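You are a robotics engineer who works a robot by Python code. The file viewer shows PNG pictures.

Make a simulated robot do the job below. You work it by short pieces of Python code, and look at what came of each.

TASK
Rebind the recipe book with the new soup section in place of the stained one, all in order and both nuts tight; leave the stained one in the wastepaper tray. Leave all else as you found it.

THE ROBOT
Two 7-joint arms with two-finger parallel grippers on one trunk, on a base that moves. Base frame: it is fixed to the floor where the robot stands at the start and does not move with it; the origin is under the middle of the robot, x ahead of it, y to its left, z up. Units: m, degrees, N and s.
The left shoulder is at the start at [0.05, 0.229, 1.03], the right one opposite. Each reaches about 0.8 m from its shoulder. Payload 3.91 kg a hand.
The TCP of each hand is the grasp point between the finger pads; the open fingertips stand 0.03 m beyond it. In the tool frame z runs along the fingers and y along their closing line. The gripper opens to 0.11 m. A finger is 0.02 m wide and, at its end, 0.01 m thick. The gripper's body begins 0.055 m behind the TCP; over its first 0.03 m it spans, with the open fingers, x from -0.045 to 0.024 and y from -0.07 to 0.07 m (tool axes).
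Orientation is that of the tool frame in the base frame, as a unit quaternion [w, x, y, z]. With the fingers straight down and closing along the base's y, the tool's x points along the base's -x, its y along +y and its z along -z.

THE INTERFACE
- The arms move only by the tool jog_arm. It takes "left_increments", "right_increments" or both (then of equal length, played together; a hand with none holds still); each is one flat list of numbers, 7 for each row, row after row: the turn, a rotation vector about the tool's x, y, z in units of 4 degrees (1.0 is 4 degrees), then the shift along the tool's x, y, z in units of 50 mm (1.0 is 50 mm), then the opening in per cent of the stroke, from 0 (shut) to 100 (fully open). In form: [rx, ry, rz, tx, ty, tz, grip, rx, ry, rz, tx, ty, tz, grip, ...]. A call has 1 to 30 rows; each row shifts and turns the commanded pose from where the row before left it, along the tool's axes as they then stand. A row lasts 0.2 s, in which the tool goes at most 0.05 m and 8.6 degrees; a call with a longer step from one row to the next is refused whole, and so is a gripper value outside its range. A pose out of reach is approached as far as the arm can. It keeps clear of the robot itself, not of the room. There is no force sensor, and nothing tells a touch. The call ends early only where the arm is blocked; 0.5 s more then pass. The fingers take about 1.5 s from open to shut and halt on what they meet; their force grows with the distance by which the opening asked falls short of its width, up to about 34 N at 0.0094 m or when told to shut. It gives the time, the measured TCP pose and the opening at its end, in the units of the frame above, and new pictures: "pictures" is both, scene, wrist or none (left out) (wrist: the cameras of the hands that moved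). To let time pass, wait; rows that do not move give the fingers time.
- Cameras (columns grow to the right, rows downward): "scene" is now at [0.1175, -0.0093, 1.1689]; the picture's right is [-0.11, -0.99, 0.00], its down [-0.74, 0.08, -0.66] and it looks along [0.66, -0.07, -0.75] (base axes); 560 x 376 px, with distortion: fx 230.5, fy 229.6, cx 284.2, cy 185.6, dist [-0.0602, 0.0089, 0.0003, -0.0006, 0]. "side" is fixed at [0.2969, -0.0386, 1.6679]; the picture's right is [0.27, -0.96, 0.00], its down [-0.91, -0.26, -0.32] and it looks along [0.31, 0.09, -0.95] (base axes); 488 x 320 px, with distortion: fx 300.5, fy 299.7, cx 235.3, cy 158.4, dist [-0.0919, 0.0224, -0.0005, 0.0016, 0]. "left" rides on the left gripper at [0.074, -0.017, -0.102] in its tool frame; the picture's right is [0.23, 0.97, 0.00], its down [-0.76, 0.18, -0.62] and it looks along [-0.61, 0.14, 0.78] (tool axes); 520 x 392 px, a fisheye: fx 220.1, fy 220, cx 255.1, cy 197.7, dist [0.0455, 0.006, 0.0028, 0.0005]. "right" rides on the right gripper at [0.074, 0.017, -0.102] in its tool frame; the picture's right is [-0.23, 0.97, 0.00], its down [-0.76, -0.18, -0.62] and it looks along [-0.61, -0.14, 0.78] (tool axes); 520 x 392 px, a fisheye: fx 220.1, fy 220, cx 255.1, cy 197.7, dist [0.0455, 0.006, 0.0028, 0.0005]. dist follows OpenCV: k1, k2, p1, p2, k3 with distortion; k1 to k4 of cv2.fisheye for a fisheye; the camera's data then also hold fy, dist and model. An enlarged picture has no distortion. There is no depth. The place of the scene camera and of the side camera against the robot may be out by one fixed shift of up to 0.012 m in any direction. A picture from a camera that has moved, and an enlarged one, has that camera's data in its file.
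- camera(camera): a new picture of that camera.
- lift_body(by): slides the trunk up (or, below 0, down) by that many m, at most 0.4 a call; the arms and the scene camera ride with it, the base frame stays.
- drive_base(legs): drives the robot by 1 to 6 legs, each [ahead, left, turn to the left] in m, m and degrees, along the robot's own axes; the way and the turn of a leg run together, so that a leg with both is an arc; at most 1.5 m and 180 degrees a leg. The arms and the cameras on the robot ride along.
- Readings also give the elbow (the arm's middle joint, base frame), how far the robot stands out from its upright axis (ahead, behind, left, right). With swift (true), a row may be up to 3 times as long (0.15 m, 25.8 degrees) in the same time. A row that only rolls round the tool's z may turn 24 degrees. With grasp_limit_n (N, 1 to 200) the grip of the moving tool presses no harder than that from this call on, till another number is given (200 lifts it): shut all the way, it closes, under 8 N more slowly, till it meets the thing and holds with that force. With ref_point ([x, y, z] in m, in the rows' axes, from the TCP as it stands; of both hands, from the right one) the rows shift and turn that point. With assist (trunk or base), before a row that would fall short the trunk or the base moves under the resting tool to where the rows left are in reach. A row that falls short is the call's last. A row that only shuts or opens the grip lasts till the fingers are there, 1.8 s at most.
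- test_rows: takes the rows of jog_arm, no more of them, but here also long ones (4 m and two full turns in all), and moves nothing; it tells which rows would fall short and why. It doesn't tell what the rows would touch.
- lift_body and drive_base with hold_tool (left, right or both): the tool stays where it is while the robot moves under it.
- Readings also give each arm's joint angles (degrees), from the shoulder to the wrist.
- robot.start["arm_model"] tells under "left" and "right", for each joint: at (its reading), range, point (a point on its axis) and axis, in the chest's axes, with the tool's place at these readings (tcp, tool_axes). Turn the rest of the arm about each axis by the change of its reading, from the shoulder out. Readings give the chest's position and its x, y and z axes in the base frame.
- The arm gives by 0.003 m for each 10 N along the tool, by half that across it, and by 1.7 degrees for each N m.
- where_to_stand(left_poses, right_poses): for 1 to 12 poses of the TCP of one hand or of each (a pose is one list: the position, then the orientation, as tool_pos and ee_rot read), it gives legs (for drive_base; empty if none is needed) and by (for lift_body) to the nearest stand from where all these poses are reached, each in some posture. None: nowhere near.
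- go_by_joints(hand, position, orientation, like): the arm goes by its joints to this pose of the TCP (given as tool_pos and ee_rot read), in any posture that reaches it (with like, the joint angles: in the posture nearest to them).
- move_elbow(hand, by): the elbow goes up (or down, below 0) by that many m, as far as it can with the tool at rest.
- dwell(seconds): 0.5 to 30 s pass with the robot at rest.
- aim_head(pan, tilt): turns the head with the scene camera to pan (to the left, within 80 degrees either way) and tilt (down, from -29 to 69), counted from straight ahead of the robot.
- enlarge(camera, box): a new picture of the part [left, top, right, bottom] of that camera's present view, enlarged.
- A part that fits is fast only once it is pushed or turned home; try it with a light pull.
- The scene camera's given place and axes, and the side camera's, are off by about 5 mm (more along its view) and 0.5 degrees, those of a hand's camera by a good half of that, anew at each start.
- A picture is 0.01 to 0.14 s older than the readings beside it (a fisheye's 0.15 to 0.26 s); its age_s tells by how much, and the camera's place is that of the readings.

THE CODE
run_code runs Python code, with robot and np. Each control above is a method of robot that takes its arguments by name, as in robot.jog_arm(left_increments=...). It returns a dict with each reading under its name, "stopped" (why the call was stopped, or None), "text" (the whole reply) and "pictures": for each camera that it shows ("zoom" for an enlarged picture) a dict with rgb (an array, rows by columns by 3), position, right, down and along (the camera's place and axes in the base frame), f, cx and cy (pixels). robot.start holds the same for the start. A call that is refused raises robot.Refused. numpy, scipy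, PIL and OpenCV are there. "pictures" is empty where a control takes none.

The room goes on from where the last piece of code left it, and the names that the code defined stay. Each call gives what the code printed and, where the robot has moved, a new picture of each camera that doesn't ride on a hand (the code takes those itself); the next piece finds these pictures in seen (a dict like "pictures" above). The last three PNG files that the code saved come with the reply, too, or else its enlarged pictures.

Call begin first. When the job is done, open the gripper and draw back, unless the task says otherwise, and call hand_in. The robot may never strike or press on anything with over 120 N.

Request:
begin()

```text
The code runs in /workdir/runs/start0.
clock: 0.0
left_tool_pos: [0.5292, 0.1791, 0.9307]
left_ee_rot: [0.001, 0.0, 1.0, 0.0]
left_width: 0.1101
left_joint angles: [81.2, 29.1, -58.6, 81.0, 77.0, -115.2, 46.9]
left_elbow: [0.3291, 0.3646, 0.9988]
right_tool_pos: [0.3817, -0.1693, 0.9615]
right_ee_rot: [0.0, 0.0, 1.0, -0.001]
right_width: 0.11
right_joint angles: [85.7, 42.1, -60.6, 115.8, -80.9, 115.2, -105.1]
right_elbow: [0.289, -0.4262, 1.0214]
trunk travel left (down, up): [-0.25, 0.253]
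robot x, y, heading: [0.0009, -0.0029, 0.2]
stands out: [0.577, 0.295, 0.439, 0.494]
chest position: [0.0003, -0.0001, 1.0302]
chest axes: [[1.0, 0.0, 0.0], [0.0, 1.0, 0.0], [0.0, 0.0, 1.0]]
head pan, tilt: [-6.0, 48.5]
at 0 s; pictures: scene, side
```

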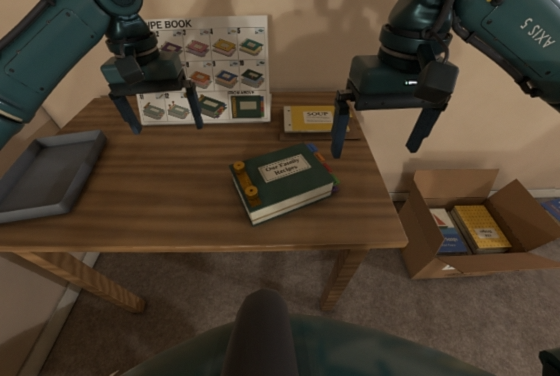

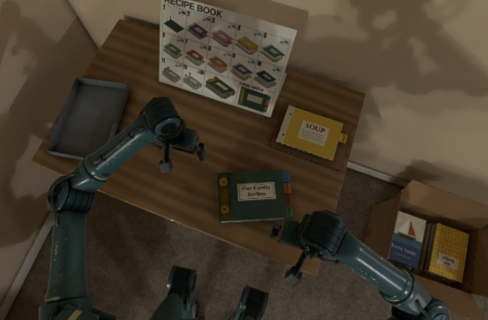

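```python
from PIL import Image
import cv2
print(robot.start.keys())
print(robot.start["arm_model"])
r=robot.enlarge(camera="side", box=[150,0,310,120])
Image.fromarray(r["pictures"]["zoom"]["rgb"]).save("a.png")
print({k:v for k,v in r["pictures"]["zoom"].items() if k!='rgb'}, r["pictures"]["zoom"]["rgb"].shape)
r=robot.enlarge(camera="side", box=[205,155,315,235])
Image.fromarray(r["pictures"]["zoom"]["rgb"]).save("b.png")
r=robot.enlarge(camera="scene", box=[220,130,350,230])
Image.fromarray(r["pictures"]["zoom"]["rgb"]).save("c.png")
```

```text
dict_keys(['stopped', 'text', 'clock', 'left_tool_pos', 'left_ee_rot', 'left_width', 'left_joint angles', 'left_elbow', 'right_tool_pos', 'right_ee_rot', 'right_width', 'right_joint angles', 'right_elbow', 'trunk travel left (down, up)', 'robot x, y, heading', 'stands out', 'chest position', 'chest axes', 'head pan, tilt', 'pictures', 'arm_model'])
{'left': {'at': [81.17, 29.05, -58.56, 80.98, 77.01, -115.17, 46.86], 'range': [[-66.0, 170.0], [-23.0, 147.0], [-147.0, 147.0], [2.0, 144.0], [-164.0, 164.0], [-115.0, 115.0], [-172.0, 172.0]], 'point': [[0.05, 0.1646, 0.0], [0.05, 0.229, 0.0], [0.1303, 0.2742, -0.0125], [0.3276, 0.3646, -0.0326], [0.4025, 0.3132, 0.0042], [0.5288, 0.1784, 0.0909], [0.5288, 0.1784, 0.0359]], 'axis': [[0.0, -1.0, 0.0], [0.1536, 0.0, 0.9881], [-0.8638, -0.4856, 0.1343], [0.1193, -0.456, -0.8819], [-0.6189, 0.6604, -0.4252], [-0.7297, -0.6838, 0.0], [0.0, -0.0001, 1.0]], 'slides': [False, False, False, False, False, False, False], 'tcp': [0.5288, 0.1785, -0.0991], 'tool_axes': [[-1.0, 0.0, 0.0], [0.0, 1.0, 0.0001], [0.0, 0.0001, -1.0]]}, 'right': {'at': [85.72, 42.14, -60.64, 115.78, -80.87, 115.16, -105.09], 'range': [[-66.0, 170.0], [-23.0, 147.0], [-147.0, 147.0], [2.0, 144.0], [-164.0, 164.0], [-115.0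, 115.0], [-172.0, 172.0]], 'point': [[0.05, -0.1646, 0.0], [0.05, -0.229, 0.0], [0.1188, -0.2914, -0.0051], [0.2916, -0.4241, -0.0082], [0.333, -0.3467, 0.0354], [0.3813, -0.1684, 0.1222], [0.3813, -0.1684, 0.0672]], 'axis': [[0.0, -1.0, 0.0], [-0.0746, 0.0, -0.9972], [0.7394, -0.671, -0.0553], [-0.2631, -0.3636, 0.8936], [0.2365, 0.8737, 0.4251], [-0.9652, 0.2614, -0.0002], [0.0002, -0.0002, -1.0]], 'slides': [False, False, False, False, False, False, False], 'tcp': [0.3813, -0.1685, -0.0678], 'tool_axes': [[-1.0, 0.001, -0.0002], [0.001, 1.0, -0.0002], [0.0002, -0.0002, -1.0]]}}
{'position': array([ 0.2969, -0.0386,  1.6679]), 'right': array([ 0.2719, -0.9623,  0.    ]), 'down': array([-0.9113, -0.2575, -0.3212]), 'along': array([ 0.3091,  0.0874, -0.947 ]), 'f': 768.6, 'cx': 258.8, 'cy': 419.6, 'age_s': 0.035} (321, 488, 3)
at 0 s; pictures: a.png, b.png, c.png
```

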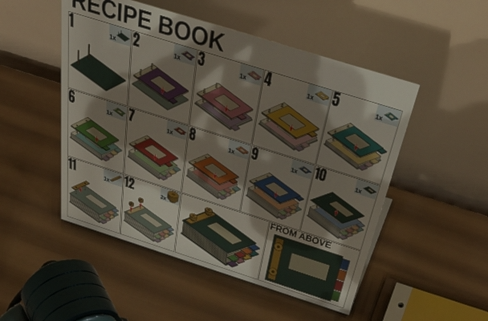

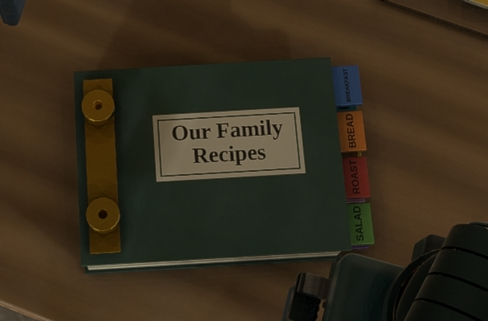

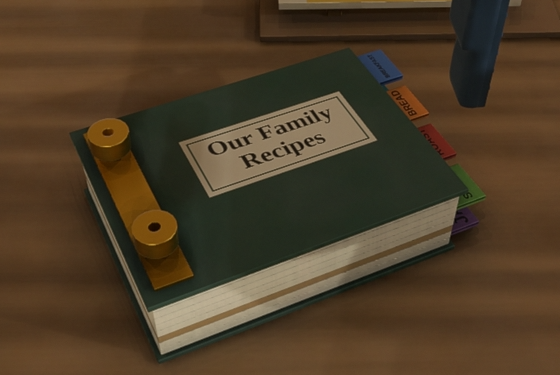

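```python
def save(r,name,key=None):
    p=r["pictures"]; key=key or list(p.keys())[0]
    Image.fromarray(p[key]["rgb"]).save(name); return p[key]
r=robot.enlarge(camera="scene", box=[130,10,280,130]); save(r,"a.png")
r=robot.camera(camera="left"); p=save(r,"b.png"); print({k:v for k,v in p.items() if k!='rgb'})
r=robot.camera(camera="right"); save(r,"c.png")
print(r["text"])
```

```text
{'position': array([0.455 , 0.1611, 1.0344]), 'right': array([-2.274e-01,  9.739e-01, -5.000e-04]), 'down': array([0.7615, 0.1781, 0.6232]), 'along': array([ 0.6069,  0.1413, -0.7821]), 'f': 220.1, 'cx': 255.1, 'cy': 197.7, 'fy': 220.0, 'dist': array([0.0455, 0.006 , 0.0028, 0.0005]), 'model': 'fisheye', 'age_s': 0.255}
taken
at 0 s; pictures: a.png, b.png, c.png
```

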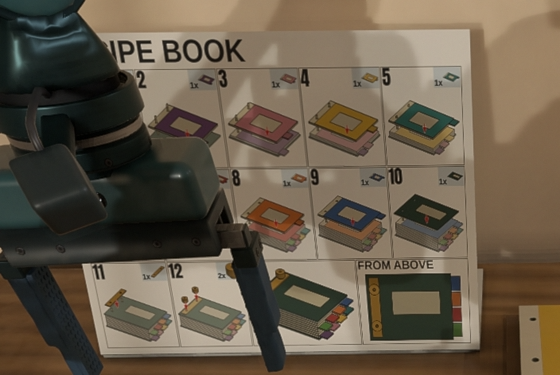

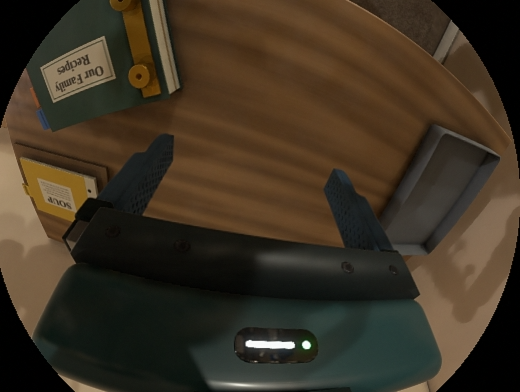

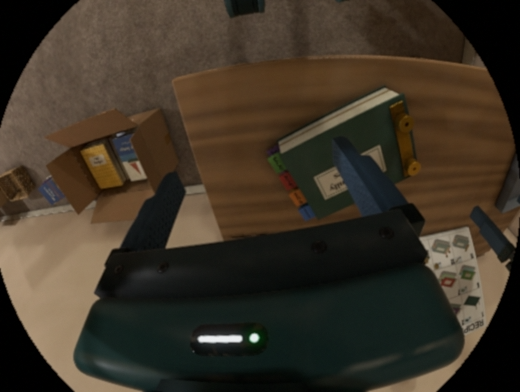

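```python
r=robot.enlarge(camera="side", box=[155,0,235,55]); save(r,"a.png")
r=robot.enlarge(camera="side", box=[215,20,300,80]); save(r,"b.png")
r=robot.enlarge(camera="side", box=[155,45,245,110]); save(r,"c.png")
```

```text
at 0 s; pictures: a.png, b.png, c.png
```

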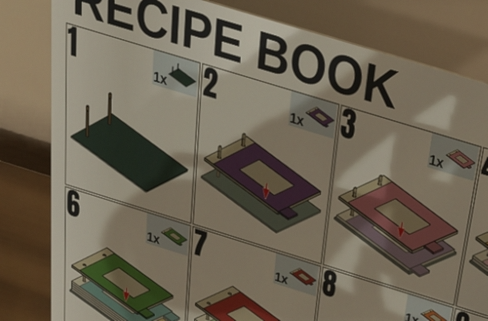

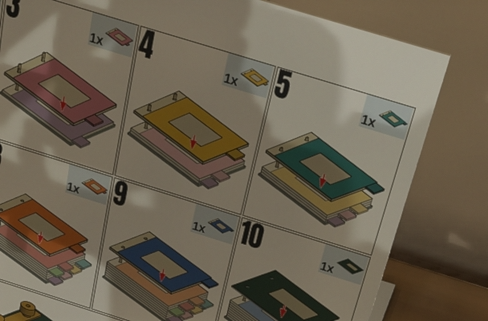

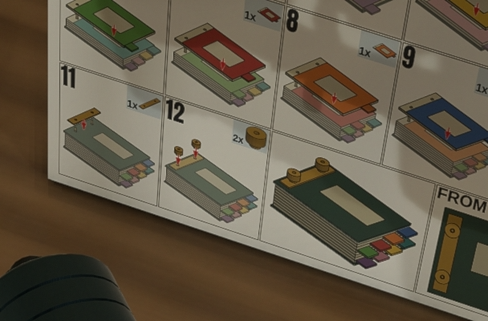

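```python
r=robot.enlarge(camera="side", box=[265,95,365,175]); save(r,"a.png")
r=robot.enlarge(camera="scene", box=[270,90,370,150]); save(r,"b.png")
r=robot.enlarge(camera="scene", box=[285,160,345,215]); save(r,"c.png")
```

```text
at 0 s; pictures: a.png, b.png, c.png
```

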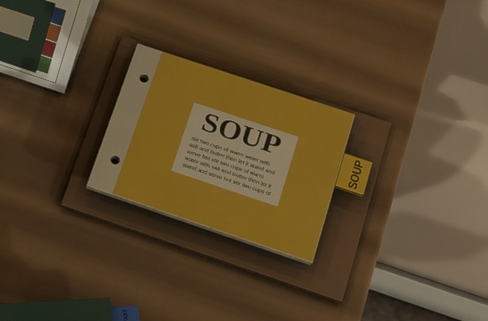

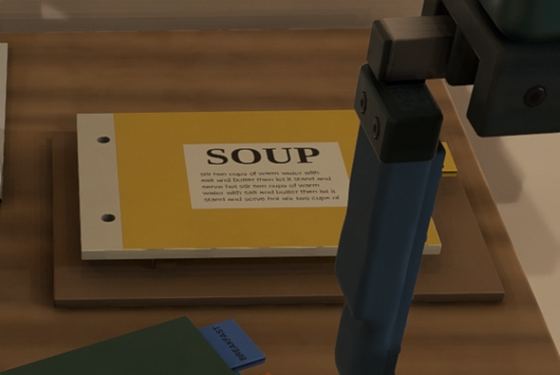

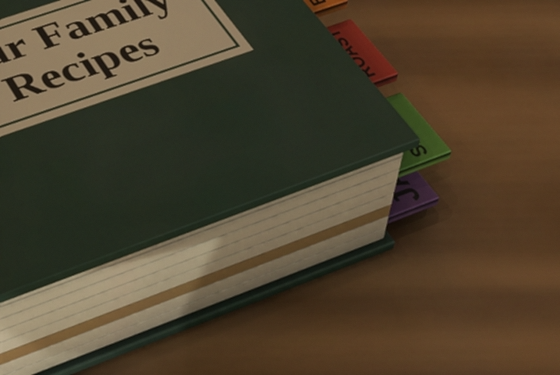

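```python
from scipy.spatial.transform import Rotation as Rot
np.set_printoptions(precision=4, suppress=True, linewidth=160)
def ray(p,u,v):
    f=p['f']; fy=p.get('fy',f)
    if 'dist' in p and p.get('dist') is not None:
        K=np.array([[f,0,p['cx']],[0,fy,p['cy']],[0,0,1.]])
        pt=np.array([[[u,v]]],float)
        if p.get('model')=='fisheye':
            x,y=cv2.fisheye.undistortPoints(pt,K,np.array(p['dist'],float))[0,0]
        else:
            x,y=cv2.undistortPoints(pt,K,np.array(p['dist'],float))[0,0]
    else:
        x,y=(u-p['cx'])/f,(v-p['cy'])/fy
    d=x*np.array(p['right'])+y*np.array(p['down'])+np.array(p['along'])
    return np.array(p['position'],float), d/np.linalg.norm(d)
def proj(p,X):
    X=np.atleast_2d(np.array(X,float))-np.array(p['position'])
    c=np.stack([X@np.array(p['right']),X@np.array(p['down']),X@np.array(p['along'])],1)
    f=p['f']; fy=p.get('fy',f)
    K=np.array([[f,0,p['cx']],[0,fy,p['cy']],[0,0,1.]])
    if 'dist' in p and p.get('dist') is not None:
        if p.get('model')=='fisheye':
            uv=cv2.fisheye.projectPoints(c[None],np.zeros(3),np.zeros(3),K,np.array(p['dist'],float))[0][0]
        else:
            uv=cv2.projectPoints(c,np.zeros(3),np.zeros(3),K,np.array(p['dist'],float))[0][:,0]
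    else:
        uv=np.stack([f*c[:,0]/c[:,2]+p['cx'],fy*c[:,1]/c[:,2]+p['cy']],1)
    return uv
def onz(p,u,v,z):
    o,d=ray(p,u,v); return o+d*(z-o[2])/d[2]
def tri(obs):
    A=np.zeros((3,3));b=np.zeros(3);rs=[]
    for p,u,v in obs:
        o,d=ray(p,u,v);M=np.eye(3)-np.outer(d,d);A+=M;b+=M@o;rs.append((o,M))
    X=np.linalg.solve(A,b)
    return X,[round(float(np.linalg.norm(M@(X-o))),4) for o,M in rs]
def zoom(cam,box,name=None):
    r=robot.enlarge(camera=cam,box=[int(round(b)) for b in box]); p=r["pictures"]["zoom"]
    if name: Image.fromarray(p["rgb"]).save(name)
    return p
s1=zoom("side",[205,155,315,235]); c1=zoom("scene",[220,130,350,230])
pairs={'cov_BL':((74,71),(70,132)),'cov_BR':((331,57),(350,48)),'cov_FR':((350,251),(472,195)),'cov_FL':((81,267),(150,311)),
'nutB':((98,105),(108,132)),'nutF':((102,214),(154,227)),'lab1':((152,115),(179,143)),'lab2':((299,107),(340,92)),'lab3':((305,173),(377,139)),'lab4':((157,182),(212,197))}
P={}
for k,(a,b) in pairs.items():
    X,e=tri([(s1,*a),(c1,*b)]);P[k]=X;print(k,X,e)
print(np.linalg.norm(P['cov_BL']-P['cov_BR']),np.linalg.norm(P['cov_BL']-P['cov_FL']),np.linalg.norm(P['nutB']-P['nutF']))
s2=zoom("side",[265,95,365,175]); c2=zoom("scene",[270,90,370,150])
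for k,(a,b) in {'sBL':((137,43),(77,113)),'sFL':((86,186),(81,251)),'sFR':((314,262),(441,246)),'hB':((144,78),(103,139)),'hF':((115,160),(108,217)),'bFL':((62,205),(54,301)),'bFR':((342,300),(503,294))}.items():
    X,e=tri([(s2,*a),(c2,*b)]);P[k]=X;print(k,X,e)
S=robot.start['pictures']
for a,b in [((318,275),(407,243)),((32,160),None),((366,93),None)]:
    if b: print(tri([(S['side'],*a),(S['scene'],*b)]))
```

```text
cov_BL [0.5219 0.0798 0.798 ] [0.0012, 0.0012]
cov_BR [ 0.5843 -0.1069  0.8005] [0.0027, 0.0027]
cov_FR [ 0.4451 -0.155   0.7969] [0.0047, 0.0047]
cov_FL [0.3832 0.032  0.7933] [0.0019, 0.0019]
nutB [0.4963 0.0524 0.8193] [0.0012, 0.0012]
nutF [0.4206 0.0266 0.8178] [0.0016, 0.0016]
lab1 [0.5048 0.0127 0.798 ] [0.002, 0.002]
lab2 [ 0.5396 -0.0928  0.8004] [0.0029, 0.0029]
lab3 [ 0.4916 -0.1084  0.8022] [0.0028, 0.0028]
lab4 [ 0.4568 -0.0049  0.7986] [0.0023, 0.0023]
0.1969559293671797 0.14671883735532565 0.07999734210615056
sBL [ 0.8202 -0.08    0.7735] [0.0027, 0.0027]
sFL [ 0.6812 -0.068   0.7724] [0.0023, 0.0023]
sFR [ 0.6665 -0.2589  0.772 ] [0.0029, 0.0029]
hB [ 0.7895 -0.0925  0.7733] [0.0024, 0.0024]
hF [ 0.7097 -0.0857  0.7733] [0.0024, 0.0024]
bFL [ 0.6688 -0.0528  0.7503] [0.0017, 0.0017]
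bFR [ 0.6487 -0.2917  0.7515] [0.0035, 0.0035]
(array([ 0.3156, -0.2891,  0.7307]), [0.0028, 0.0028])
at 0 s; pictures: 015_zoom.png, 016_zoom.png, 017_zoom.png
```

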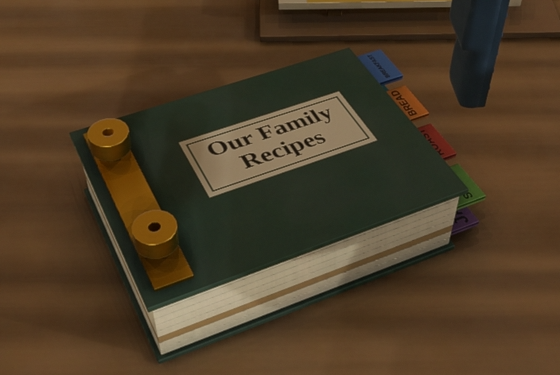

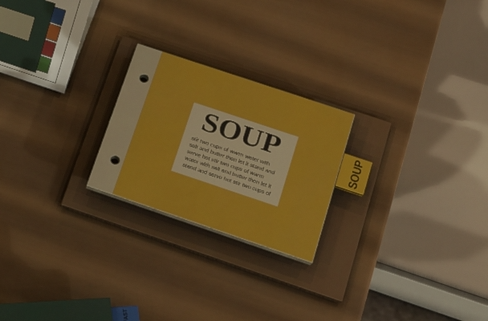

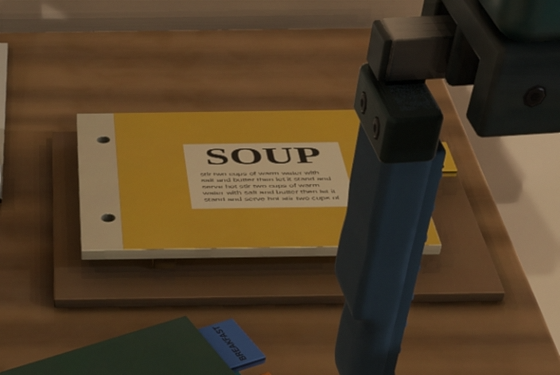

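```python
from scipy.spatial.transform import Slerp
def q2R(q): return Rot.from_quat([q[1],q[2],q[3],q[0]]).as_matrix()
def R2q(R):
    q=Rot.from_matrix(R).as_quat(); return [float(q[3]),float(q[0]),float(q[1]),float(q[2])]
ST={'r':robot.start}
def meas(h,r=None):
    r=r or ST['r']; return np.array(r[h+'_tool_pos'],float), q2R(r[h+'_ee_rot'])
CMD={h:list(meas(h)) for h in('left','right')}
GR={'left':100.,'right':100.}
def sync(h=None):
    for k in ([h] if h else ['left','right']): CMD[k]=list(meas(k))
def Rz(a): return Rot.from_euler('z',a,degrees=True).as_matrix()
def Rx(a): return Rot.from_euler('x',a,degrees=True).as_matrix()
def Ry(a): return Rot.from_euler('y',a,degrees=True).as_matrix()
RD=np.array([[-1,0,0],[0,1,0],[0,0,-1.]])
def down(yaw=0): return Rz(yaw)@RD
def nsteps(p0,R0,p1,R1,step,rstep):
    a=np.degrees(np.linalg.norm(Rot.from_matrix(R0.T@R1).as_rotvec()))
    return max(1,int(np.ceil(np.linalg.norm(p1-p0)/step-1e-6)),int(np.ceil(a/rstep-1e-6)))
def interp(p0,R0,p1,R1,n):
    rv=Rot.from_matrix(R0.T@R1).as_rotvec()
    return [(p0+(p1-p0)*i/n, R0@Rot.from_rotvec(rv*i/n).as_matrix()) for i in range(1,n+1)]
def poses2rows(p0,R0,poses,grips):
    rows=[]
    for (p,R),g in zip(poses,grips):
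        rv=np.degrees(Rot.from_matrix(R0.T@R).as_rotvec())/4; t=R0.T@(p-p0)/0.05
        rows.append([*map(float,rv),*map(float,t),float(g)]); p0,R0=p,R
    return rows
def rep(r=None,hands=('left','right')):
    r=r or ST['r']
    for h in hands:
        p,R=meas(h,r); e=np.degrees(Rot.from_matrix(R@CMD[h][1].T).as_rotvec())
        print(h,'pos',p,'err_mm',np.round((p-CMD[h][0])*1000,1),'rerr',np.round(e,2),'w',r[h+'_width'],'j',r[h+'_joint angles'])
    print('  t',r['clock'],'stopped',r['stopped'],'chest',r['chest position'])
def play(paths,grips=None,quiet=False,**kw):
    # paths: hand -> list of (p,R)
    n=len(next(iter(paths.values()))); grips=grips or {}
    G={h:(list(grips[h]) if (h in grips and hasattr(grips[h],'__len__')) else [grips.get(h,GR[h])]*n) for h in paths}
    for i in range(0,n,30):
        args={}
        for h in paths:
            rows=poses2rows(*CMD[h],paths[h][i:i+30],G[h][i:i+30]); args[h+'_increments']=[x for row in rows for x in row]
        r=robot.jog_arm(**args,**kw); ST['r']=r
        for h in paths:
            CMD[h]=list(paths[h][i:i+30][-1]); GR[h]=G[h][i:i+30][-1]
        if r['stopped']:
            print('STOPPED',r['stopped']); rep(r,list(paths)); 
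            for h in paths: sync(h)
            raise RuntimeError('stopped')
    if not quiet: rep(r,list(paths))
    return r
def move(h,p=None,R=None,g=None,step=0.03,rstep=6,quiet=False,**kw):
    p0,R0=CMD[h]; p1=p0 if p is None else np.array(p,float); R1=R0 if R is None else R
    n=nsteps(p0,R0,p1,R1,step,rstep)
    return play({h:interp(p0,R0,p1,R1,n)},{h:GR[h] if g is None else g},quiet=quiet,**kw)
def move2(pl=None,Rl=None,pr=None,Rr=None,gl=None,gr=None,step=0.03,rstep=6,quiet=False,**kw):
    T={}
    for h,p,R in(('left',pl,Rl),('right',pr,Rr)):
        T[h]=(CMD[h][0] if p is None else np.array(p,float), CMD[h][1] if R is None else R)
    n=max(nsteps(*CMD[h],*T[h],step,rstep) for h in T)
    return play({h:interp(*CMD[h],*T[h],n) for h in T},{'left':GR['left'] if gl is None else gl,'right':GR['right'] if gr is None else gr},quiet=quiet,**kw)
def grip(h,g,quiet=False,**kw):
    return play({h:[tuple(CMD[h])]},{h:g},quiet=quiet,**kw)
def test(h,p,R):
    p0,R0=CMD[h]; n=min(30,nsteps(p0,R0,np.array(p),R,0.04,8))
    rows=poses2rows(p0,R0,interp(p0,R0,np.array(p,float),R,n),[GR[h]]*n)
    r=robot.test_rows(**{h+'_increments':[x for row in rows for x in row]}); return r['text']
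def cam(c,name=None):
    p=robot.camera(camera=c)['pictures'][c]
    if name: Image.fromarray(p['rgb']).save(name)
    return p
print(test('left',[0.47,0.06,0.90],down(18)))
print(test('right',[0.47,-0.15,0.90],down(18)))
r=move2(pl=CMD['left'][0]+[0,0,0.01],pr=CMD['right'][0]+[0.0,-0.03,0.0],Rl=down(0),Rr=down(0))
print(r['text'])
```

```text
every row is in reach
every row is in reach
left pos [0.5291 0.1795 0.9398] err_mm [-0.1  0.4 -0.9] rerr [ 0.   -0.11  0.  ] w 0.1101 j [83.3, 29.1, -59.6, 80.2, 78.7, -115.5, 47.0]
right pos [ 0.381  -0.1986  0.9621] err_mm [-0.7  0.7  0.6] rerr [-0.11  0.    0.11] w 0.11 j [89.1, 48.8, -64.1, 116.5, -78.7, 112.7, -110.2]
  t 1.1 stopped None chest [-0.0, 0.0004, 1.0281]
clock: 1.1
left_tool_pos: [0.5291, 0.1795, 0.9398]
left_ee_rot: [0.001, 0.0, 1.0, 0.0]
left_width: 0.1101
left_joint angles: [83.3, 29.1, -59.6, 80.2, 78.7, -115.5, 47.0]
left_elbow: [0.3296, 0.3649, 1.0052]
right_tool_pos: [0.381, -0.1986, 0.9621]
right_ee_rot: [0.0, -0.001, 1.0, -0.001]
right_width: 0.11
right_joint angles: [89.1, 48.8, -64.1, 116.5, -78.7, 112.7, -110.2]
right_elbow: [0.2684, -0.4511, 1.0326]
left joints allow a turn about the tool's z of: [220.0, -120.0]
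right joints allow a turn about the tool's z of: [280.0, -60.0]
trunk travel left (down, up): [-0.25, 0.253]
robot x, y, heading: [0.0009, -0.0029, 0.2]
stands out: [0.577, 0.295, 0.439, 0.519]
chest position: [-0.0, 0.0004, 1.0281]
chest axes: [[1.0, 0.0, 0.0], [0.0, 1.0, 0.0], [0.0, 0.0, 1.0]]
head pan, tilt: [-6.0, 48.5]
at 1 s; pictures: scene, side
```

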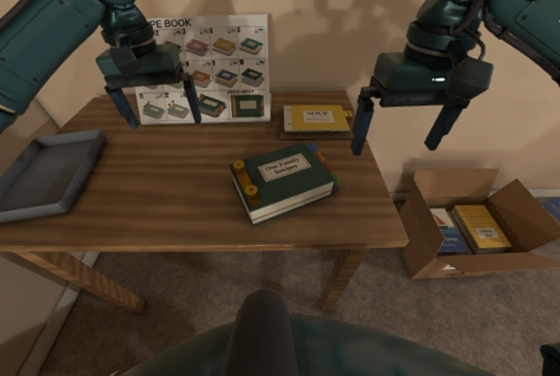

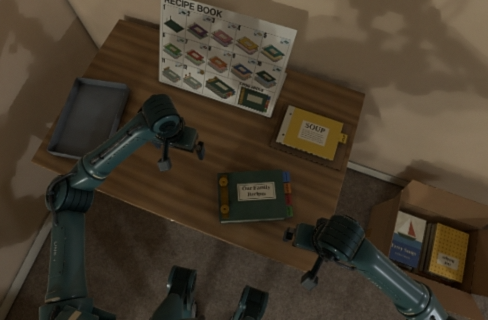

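```python
r=robot.lift_body(by=0.12); ST['r']=r; sync(); rep()
move2(pl=[0.47,0.06,0.93],Rl=down(18),pr=[0.40,-0.28,0.97],Rr=down(0))
pL=cam('left','a.png')
print(proj(pL,[P['nutB'],P['nutF']]))
```

```text
left pos [0.5293 0.1801 1.0605] err_mm [0. 0. 0.] rerr [0. 0. 0.] w 0.1101 j [83.6, 29.2, -60.0, 80.2, 79.0, -115.3, 47.1]
right pos [ 0.3812 -0.1977  1.0822] err_mm [0. 0. 0.] rerr [0. 0. 0.] w 0.11 j [90.0, 49.0, -65.2, 116.4, -78.3, 112.1, -110.2]
  t 3.1 stopped None chest [0.0002, -0.0004, 1.1466]
left pos [0.4696 0.0567 0.9313] err_mm [-0.4 -3.3  1.3] rerr [0.1  0.13 0.06] w 0.1101 j [78.7, 22.1, -81.0, 91.4, 79.7, -95.2, 86.1]
right pos [ 0.4003 -0.2795  0.971 ] err_mm [0.3 0.5 1. ] rerr [-0.11  0.    0.  ] w 0.11 j [81.4, 64.8, -78.5, 116.7, -91.6, 94.9, -128.5]
  t 4.9 stopped None chest [0.0018, 0.0003, 1.1527]
[[237.1911 143.1792]
 [252.9902  66.8178]]
at 5 s; pictures: scene, side, a.png
```

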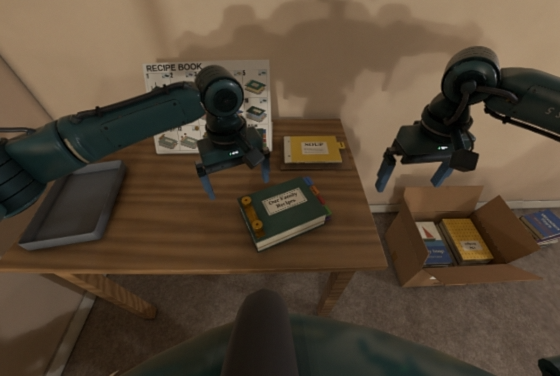

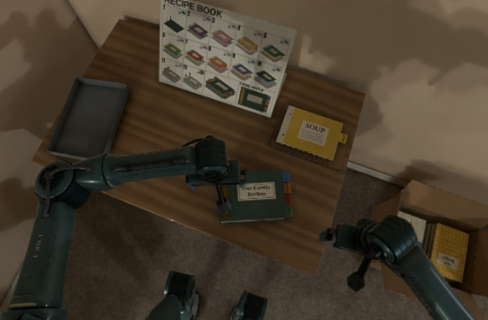

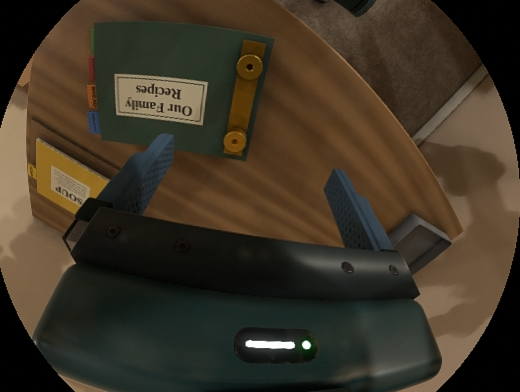

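```python
for i in range(3):
    r=robot.dwell(seconds=0.6); ST['r']=r; rep()
z=zoom('left',[190,30,300,170],'a.png'); print({k:v for k,v in z.items() if k!='rgb'},z['rgb'].shape)
```

```text
left pos [0.47   0.0568 0.9314] err_mm [ 0.  -3.2  1.4] rerr [-0.15  0.21  0.06] w 0.1101 j [78.6, 22.2, -80.8, 91.4, 79.9, -95.0, 85.9]
right pos [ 0.4002 -0.2794  0.9709] err_mm [0.2 0.6 0.9] rerr [-0.11  0.    0.  ] w 0.11 j [81.4, 64.8, -78.5, 116.8, -91.6, 95.0, -128.4]
  t 5.5 stopped None chest [0.0019, 0.0002, 1.1527]
left pos [0.47   0.057  0.9315] err_mm [ 0.  -3.   1.5] rerr [-0.15  0.21  0.06] w 0.1101 j [78.6, 22.3, -80.8, 91.4, 79.9, -95.0, 85.9]
right pos [ 0.4002 -0.2793  0.971 ] err_mm [0.2 0.7 1. ] rerr [-0.11  0.    0.  ] w 0.11 j [81.4, 64.8, -78.5, 116.8, -91.6, 95.0, -128.4]
  t 6.1 stopped None chest [0.0019, 0.0002, 1.1527]
left pos [0.47   0.057  0.9315] err_mm [ 0.  -3.   1.5] rerr [-0.15  0.21  0.06] w 0.1101 j [78.6, 22.3, -80.8, 91.4, 79.9, -95.0, 85.9]
right pos [ 0.4002 -0.2793  0.971 ] err_mm [0.2 0.7 1. ] rerr [-0.11  0.    0.  ] w 0.11 j [81.4, 64.8, -78.5, 116.8, -91.6, 95.0, -128.4]
  t 6.7 stopped None chest [0.0019, 0.0002, 1.1527]
{'position': array([0.4058, 0.0181, 1.0344]), 'right': array([-0.5162,  0.8565,  0.0013]), 'down': array([0.6731, 0.4047, 0.619 ]), 'along': array([ 0.5296,  0.3205, -0.7854]), 'f': 634.9, 'cx': 297.4, 'cy': 600.2, 'age_s': 0.242} (520, 520, 3)
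at 7 s; pictures: scene, side, a.png
```

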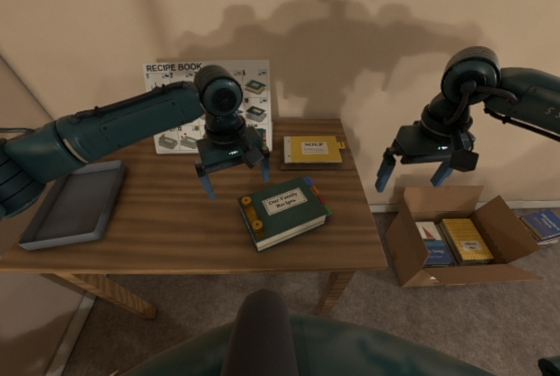

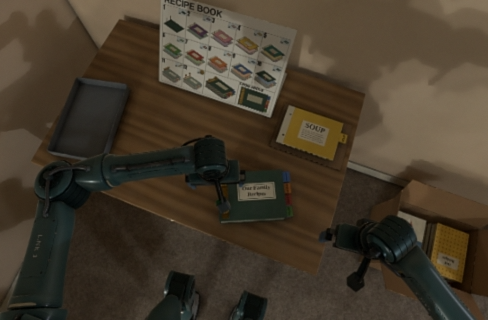

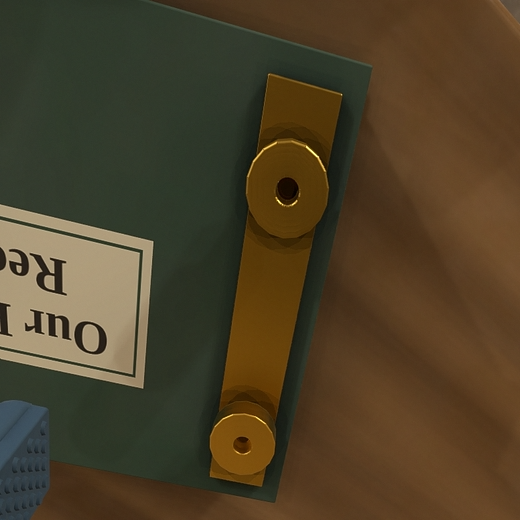

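```python
def settle(t=0.5):
    r=robot.dwell(seconds=t); ST['r']=r; return r
def goto(h,p=None,R=None,g=None,quiet=False,**kw):
    # free-air move with residual correction
    p=CMD[h][0].copy() if p is None else np.array(p,float); R=CMD[h][1] if R is None else R
    move(h,p,R,g,quiet=True,**kw); settle()
    pm,Rm=meas(h)
    if np.linalg.norm(pm-p)>0.0008 or np.degrees(np.linalg.norm(Rot.from_matrix(Rm.T@R).as_rotvec()))>0.35:
        sync(h); move(h,p,R,quiet=True); settle()
    if not quiet: rep(hands=[h])
def zoom_pts(c,X,margin=8,name=None,base=None):
    p=base or cam(c); uv=proj(p,X); H,W=p['rgb'].shape[:2]
    b=[max(0,uv[:,0].min()-margin),max(0,uv[:,1].min()-margin),min(W,uv[:,0].max()+margin),min(H,uv[:,1].max()+margin)]
    return zoom(c,b,name)
sync()
LAB=np.array([P[k] for k in('lab1','lab2','lab3','lab4')]); LAB[:,2]=0.798
LC=LAB.mean(0)
VIEWS={'left':[],'right':[]}
def view_pose(h,yaw,tilt,roll,dist,off=0.03):
    # tool pose such that the label centre lies at tool (off+0.02, 0, dist)
    R=down(yaw)@Ry(tilt)@Rx(roll)
    return LC-R@np.array([off+0.02,0,dist]),R
for (yaw,tilt,roll,dist) in [(18,0,0,0.10),(-30,0,0,0.10),(-80,0,0,0.10),(-130,0,0,0.10),(-60,20,0,0.12),(-60,-20,0,0.11),(-20,0,20,0.12),(-20,0,-20,0.12),(40,0,0,0.13)]:
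    p,R=view_pose('left',yaw,tilt,roll,dist)
    t=test('left',p,R); print(yaw,tilt,roll,p,t)
```

```text
18 0 0 [ 0.5458 -0.0329  0.898 ] every row is in reach
-30 0 0 [ 0.5415 -0.0733  0.898 ] every row is in reach
-80 0 0 [ 0.5069 -0.0976  0.898 ] every row is in reach
-130 0 0 [ 0.4661 -0.0866  0.898 ] every row is in reach
-60 20 0 [ 0.5422 -0.1246  0.8937] left hand would fall short: row 8, 9, 10, 11 (row 8: joint 2 at its end (1 is at the shoulder); short by 0.003 m and 1.0 degrees; no clear posture reaches the last pose from here; it does with the base 0.2 m ahead and 0.0 to the left; with assist the robot looks for a place from which the rows are in reach)
-60 -20 0 [ 0.5029 -0.0564  0.9185] every row is in reach
-20 0 20 [ 0.5592 -0.0269  0.9108] every row is in reach
-20 0 -20 [ 0.5312 -0.104   0.9108] left hand would fall short: row 6 (row 6: joint 2 at its end (1 is at the shoulder); short by 0.012 m and 3.0 degrees; no clear posture reaches the last pose from here; it does with the base 0.1 m ahead and 0.0 to the left; it does with the tool turned by [-5.0, -13.0, -5.0] degrees about the base axes; with assist the robot looks for a place from which the rows are in reach)
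40 0 0 [ 0.5365 -0.0162  0.928 ] every row is in reach
at 7 s; pictures: scene, side
```

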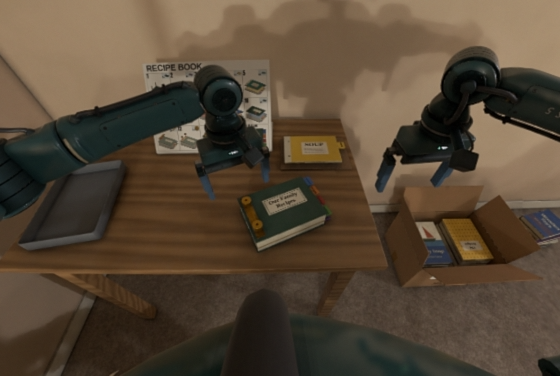

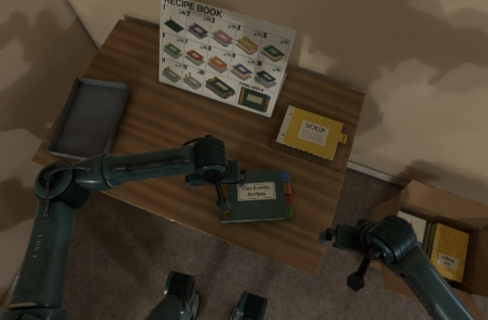

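```python
goto('right',[0.40,-0.37,0.98])
def take(h):
    b=cam(h); z=zoom_pts(h,LAB,10,base=b); z2=zoom_pts(h,[P['nutB'],P['nutF']],22,base=b)
    VIEWS[h].append(dict(full=b,lab=z,nut=z2,pose=meas(h)))
for (yaw,tilt,roll,dist) in [(40,0,0,0.13),(18,0,0,0.10),(-30,0,0,0.10),(-20,0,20,0.12),(-20,0,-12,0.12),(-60,-20,0,0.11),(-80,0,0,0.10),(-130,0,0,0.10),(-150,15,0,0.12)]:
    p,R=view_pose('left',yaw,tilt,roll,dist)
    t=test('left',p,R)
    if 'every row' not in t: print('skip',yaw,t); continue
    goto('left',p,R); take('left')
def sheet(ims,name,cols=3,w=400):
    ts=[]
    for im in ims:
        s=w/max(im.shape[:2]); t=np.zeros((w,w,3),np.uint8); x=cv2.resize(im,None,fx=s,fy=s,interpolation=cv2.INTER_AREA)[:w,:w]; t[:x.shape[0],:x.shape[1]]=x; ts.append(t)
    while len(ts)%cols: ts.append(np.zeros((w,w,3),np.uint8))
    Image.fromarray(np.vstack([np.hstack(ts[i:i+cols]) for i in range(0,len(ts),cols)])).save(name)
sheet([v['lab']['rgb'] for v in VIEWS['left']],'a.png')
sheet([v['nut']['rgb'] for v in VIEWS['left']],'b.png')
```

```text
right pos [ 0.3997 -0.3702  0.9795] err_mm [-0.3 -0.2 -0.5] rerr [0.34 0.   0.  ] w 0.11 j [80.6, 75.9, -76.2, 111.0, -90.4, 95.1, -145.1]
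  t 9.3 stopped None chest [0.0019, 0.0002, 1.1527]
left pos [ 0.5353 -0.0164  0.9283] err_mm [-1.2 -0.2  0.3] rerr [ 0.    0.   -0.12] w 0.1101 j [80.2, 2.9, -79.8, 61.2, 76.8, -93.6, 96.9]
  t 12.3 stopped None chest [0.0019, 0.0002, 1.1527]
left pos [ 0.5457 -0.0325  0.8978] err_mm [-0.1  0.4 -0.2] rerr [ 0.05 -0.34 -0.39] w 0.1101 j [78.4, -1.9, -81.7, 53.2, 75.3, -89.7, 72.0]
  t 15.0 stopped None chest [0.0019, 0.0002, 1.1527]
left pos [ 0.5409 -0.0747  0.8982] err_mm [-0.6 -1.4  0.2] rerr [-0.11  0.03 -0.38] w 0.1101 j [80.4, -10.1, -84.1, 43.9, 78.0, -88.2, 23.3]
  t 18.5 stopped None chest [0.0005, 0.0012, 1.1492]
left pos [ 0.5574 -0.027   0.9109] err_mm [-1.8 -0.1  0.1] rerr [-0.19  0.34 -0.18] w 0.1101 j [76.3, 3.7, -74.3, 50.1, 88.7, -84.2, 23.5]
  t 21.3 stopped None chest [-0.0005, 0.0004, 1.1518]
left pos [ 0.5365 -0.0908  0.9128] err_mm [-0.2 -1.9 -2.6] rerr [-0.   -0.09 -0.05] w 0.1101 j [83.4, -19.6, -88.6, 35.0, 73.6, -93.7, 34.7]
  t 24.7 stopped None chest [-0.0005, 0.0004, 1.1518]
left pos [ 0.5029 -0.0567  0.9176] err_mm [ 0.  -0.3 -0.9] rerr [-0.25  0.07  0.02] w 0.1101 j [79.4, 12.6, -85.2, 83.7, 75.7, -71.4, 11.1]
  t 27.9 stopped None chest [-0.0007, -0.0005, 1.1482]
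left pos [ 0.506  -0.0964  0.898 ] err_mm [-0.9  1.2  0. ] rerr [ 0.01 -0.16 -0.18] w 0.1101 j [82.3, -9.3, -89.7, 52.8, 82.9, -86.6, -17.7]
  t 31.0 stopped None chest [-0.0007, -0.0005, 1.1482]
Traceback (most recent call last):
  File "code10", line 10, in <module>
    goto('left',p,R); take('left')
                      ~~~~^^^^^^^^
  File "code10", line 4, in take
    b=cam(h); z=zoom_pts(h,LAB,10,base=b); z2=zoom_pts(h,[P['nutB'],P['nutF']],22,base=b)
                                              ~~~~~~~~^^^^^^^^^^^^^^^^^^^^^^^^^^^^^^^^^^^
  File "code9", line 15, in zoom_pts
    return zoom(c,b,name)
  File "code5", line 39, in zoom
    r=robot.enlarge(camera=cam,box=[int(round(b)) for b in box]); p=r["pictures"]["zoom"]
Refused: -12 is not a number from 0 to 392
at 31 s; pictures: scene, side, 091_zoom.png, 092_zoom.png, 099_zoom.png
```

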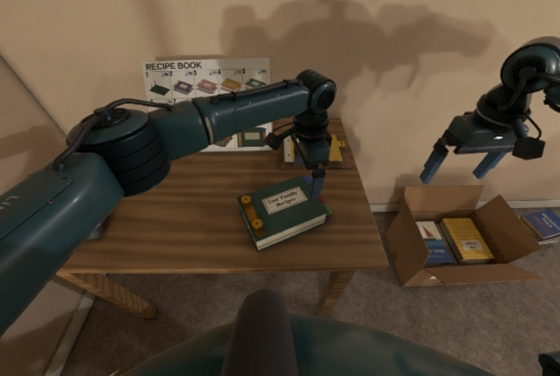

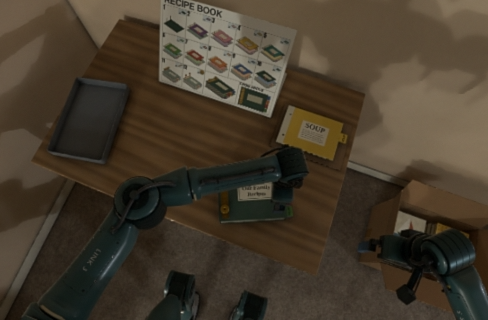

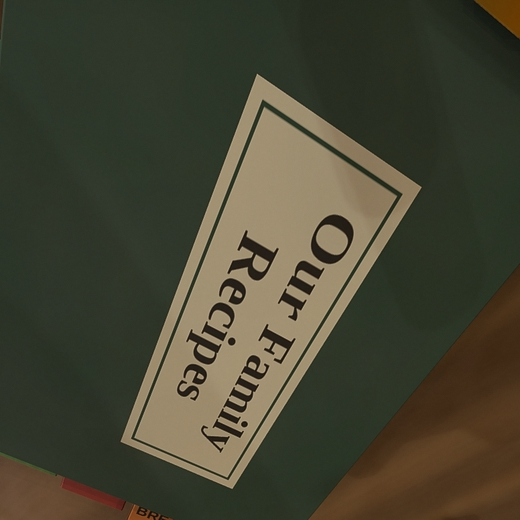

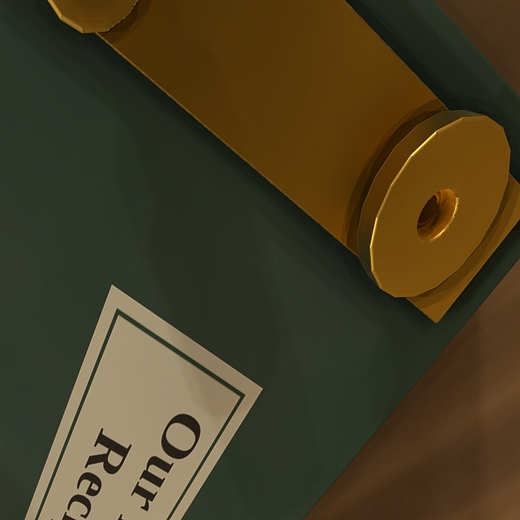

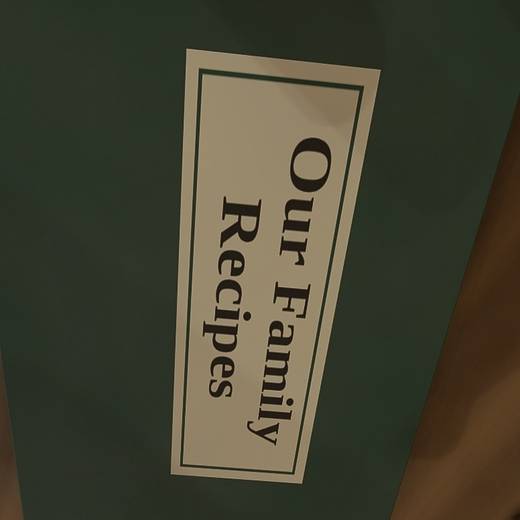

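```python
def take(h):
    b=cam(h); z=zoom_pts(h,LAB,10,base=b)
    nz=[]
    for k in('nutB','nutF'):
        uv=proj(b,P[k])[0]
        nz.append(zoom_pts(h,[P[k]],25,base=b) if (30<uv[0]<490 and 25<uv[1]<360) else None)
    VIEWS[h].append(dict(full=b,lab=z,nuts=nz,pose=meas(h)))
take('left')
for (yaw,tilt,roll,dist) in [(-150,15,0,0.12),(-60,0,10,0.12),(0,0,0,0.12)]:
    p,R=view_pose('left',yaw,tilt,roll,dist)
    t=test('left',p,R)
    if 'every row' not in t: print('skip',yaw,t); continue
    goto('left',p,R); take('left')
goto('left',[0.45,0.26,0.96],down(0))
for (yaw,tilt,roll,dist) in [(0,0,0,0.12),(-30,0,0,0.10),(20,0,-20,0.12),(20,0,15,0.12),(50,0,0,0.10),(60,-20,0,0.11),(100,0,0,0.10),(150,0,0,0.10),(170,15,0,0.12),(90,10,0,0.13)]:
    p,R=view_pose('right',yaw,tilt,roll,dist)
    t=test('right',p,R)
    if 'every row' not in t: print('skip',yaw,t); continue
    goto('right',p,R); take('right')
def sheet(ims,name,cols=3,w=400):
    ts=[]
    for im in ims:
        s=w/max(im.shape[:2]); t=np.zeros((w,w,3),np.uint8); x=cv2.resize(im,None,fx=s,fy=s,interpolation=cv2.INTER_AREA)[:w,:w]; t[:x.shape[0],:x.shape[1]]=x; ts.append(t)
    while len(ts)%cols: ts.append(np.zeros((w,w,3),np.uint8))
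    Image.fromarray(np.vstack([np.hstack(ts[i:i+cols]) for i in range(0,len(ts),cols)])).save(name)
sheet([v['lab']['rgb'] for v in VIEWS['left']],'a.png',4,260)
sheet([v['lab']['rgb'] for v in VIEWS['right']],'b.png',4,260)
```

```text
left pos [ 0.4294 -0.0877  0.9012] err_mm [-0.1  0.3  0.2] rerr [0.24 0.06 0.1 ] w 0.1101 j [89.1, -5.1, -100.2, 83.0, 77.2, -87.4, -60.3]
  t 34.3 stopped None chest [-0.0002, -0.0002, 1.1454]
left pos [ 0.5412 -0.0805  0.9166] err_mm [-0.1  0.7  0.4] rerr [-0.08  0.23 -0.04] w 0.1101 j [84.4, -14.6, -85.1, 30.2, 91.6, -91.3, -15.3]
  t 39.6 stopped None chest [0.0, 0.0001, 1.1411]
left pos [ 0.5474 -0.0481  0.918 ] err_mm [-0.8  0.2  0. ] rerr [-0.11 -0.11  0.11] w 0.1101 j [85.5, -4.6, -88.4, 49.6, 85.3, -88.5, 54.4]
  t 43.5 stopped None chest [-0.0003, 0.0003, 1.1396]
left pos [0.4507 0.2586 0.9585] err_mm [ 0.7 -1.4 -1.5] rerr [-0.11 -0.11  0.11] w 0.1101 j [85.6, 55.9, -84.2, 105.5, 88.1, -92.6, 49.5]
  t 47.6 stopped None chest [-0.0005, -0.0004, 1.1482]
right pos [ 0.5481 -0.0486  0.9178] err_mm [-0.1 -0.3 -0.2] rerr [0.11 0.   0.  ] w 0.11 j [83.3, 13.1, -86.2, 67.1, -96.8, 89.4, -126.1]
  t 51.9 stopped None chest [0.0, 0.0005, 1.1463]
right pos [ 0.5407 -0.0748  0.8975] err_mm [-0.8 -1.5 -0.5] rerr [ 0.11 -0.03 -0.02] w 0.11 j [80.8, 17.9, -86.2, 71.9, -98.6, 88.1, -96.1]
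  t 54.9 stopped None chest [0.0, 0.0005, 1.1463]
right pos [ 0.5595 -0.0704  0.9111] err_mm [ 0.3 -0.6  0.3] rerr [-0.23 -0.04 -0.11] w 0.11 j [77.5, 19.6, -77.6, 62.5, -85.7, 84.4, -159.4]
  t 57.6 stopped None chest [0.0, 0.0005, 1.1463]
right pos [ 0.5348 -0.0025  0.9135] err_mm [ 0.2 -0.5 -0.4] rerr [-0.11  0.29 -0.05] w 0.11 j [86.1, -0.1, -93.8, 61.2, -102.7, 95.0, -138.5]
  t 60.7 stopped None chest [0.0, 0.0005, 1.1463]
right pos [ 0.5309 -0.0108  0.897 ] err_mm [ 0.5 -0.8 -1. ] rerr [-0.1   0.21 -0.2 ] w 0.11 j [82.5, 8.3, -89.4, 66.5, -96.4, 86.7, -171.5]
  t 63.6 stopped None chest [0.0, 0.0005, 1.1463]
right pos [ 0.5025 -0.0394  0.9178] err_mm [-0.4  0.8 -0.7] rerr [-0.32 -0.15  0.16] w 0.11 j [94.2, 27.3, -105.5, 94.5, -90.2, 56.5, -172.5]
  t 66.6 stopped None chest [-0.0001, 0.0, 1.1512]
skip 100 right hand would fall short: row 1, 2, 3, 4, 5, 6 (row 1: joint 7 at its end (1 is at the shoulder); short by 0.008 m and 7.0 degrees; another posture of the arm reaches the last pose; with assist the robot looks for a place from which the rows are in reach)
skip 150 right hand would fall short: row 1, 2, 3, 4, 5, 6, 7, 8, 9, 10, 11, 12 (row 1: joint 7 at its end (1 is at the shoulder); short by 0.004 m and 8.0 degrees; another posture of the arm reaches the last pose; with assist the robot looks for a place from which the rows are in reach)
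skip 170 right hand would fall short: row 1, 2, 3, 4, 5, 6, 7, 8, 9, 10, 11, 12, 13, 14, 15 (row 1: joint 7 at its end (1 is at the shoulder); short by 0.006 m and 8.0 degrees; another posture of the arm reaches the last pose; with assist the robot looks for a place from which the rows are in reach)
skip 90 right hand would fall short: row 1, 2, 3, 4, 5, 6 (row 1: joint 7 at its end (1 is at the shoulder); short by 0.011 m and 7.0 degrees; another posture of the arm reaches the last pose; with assist the robot looks for a place from which the rows are in reach)
at 67 s; pictures: scene, side, a.png, b.png
```

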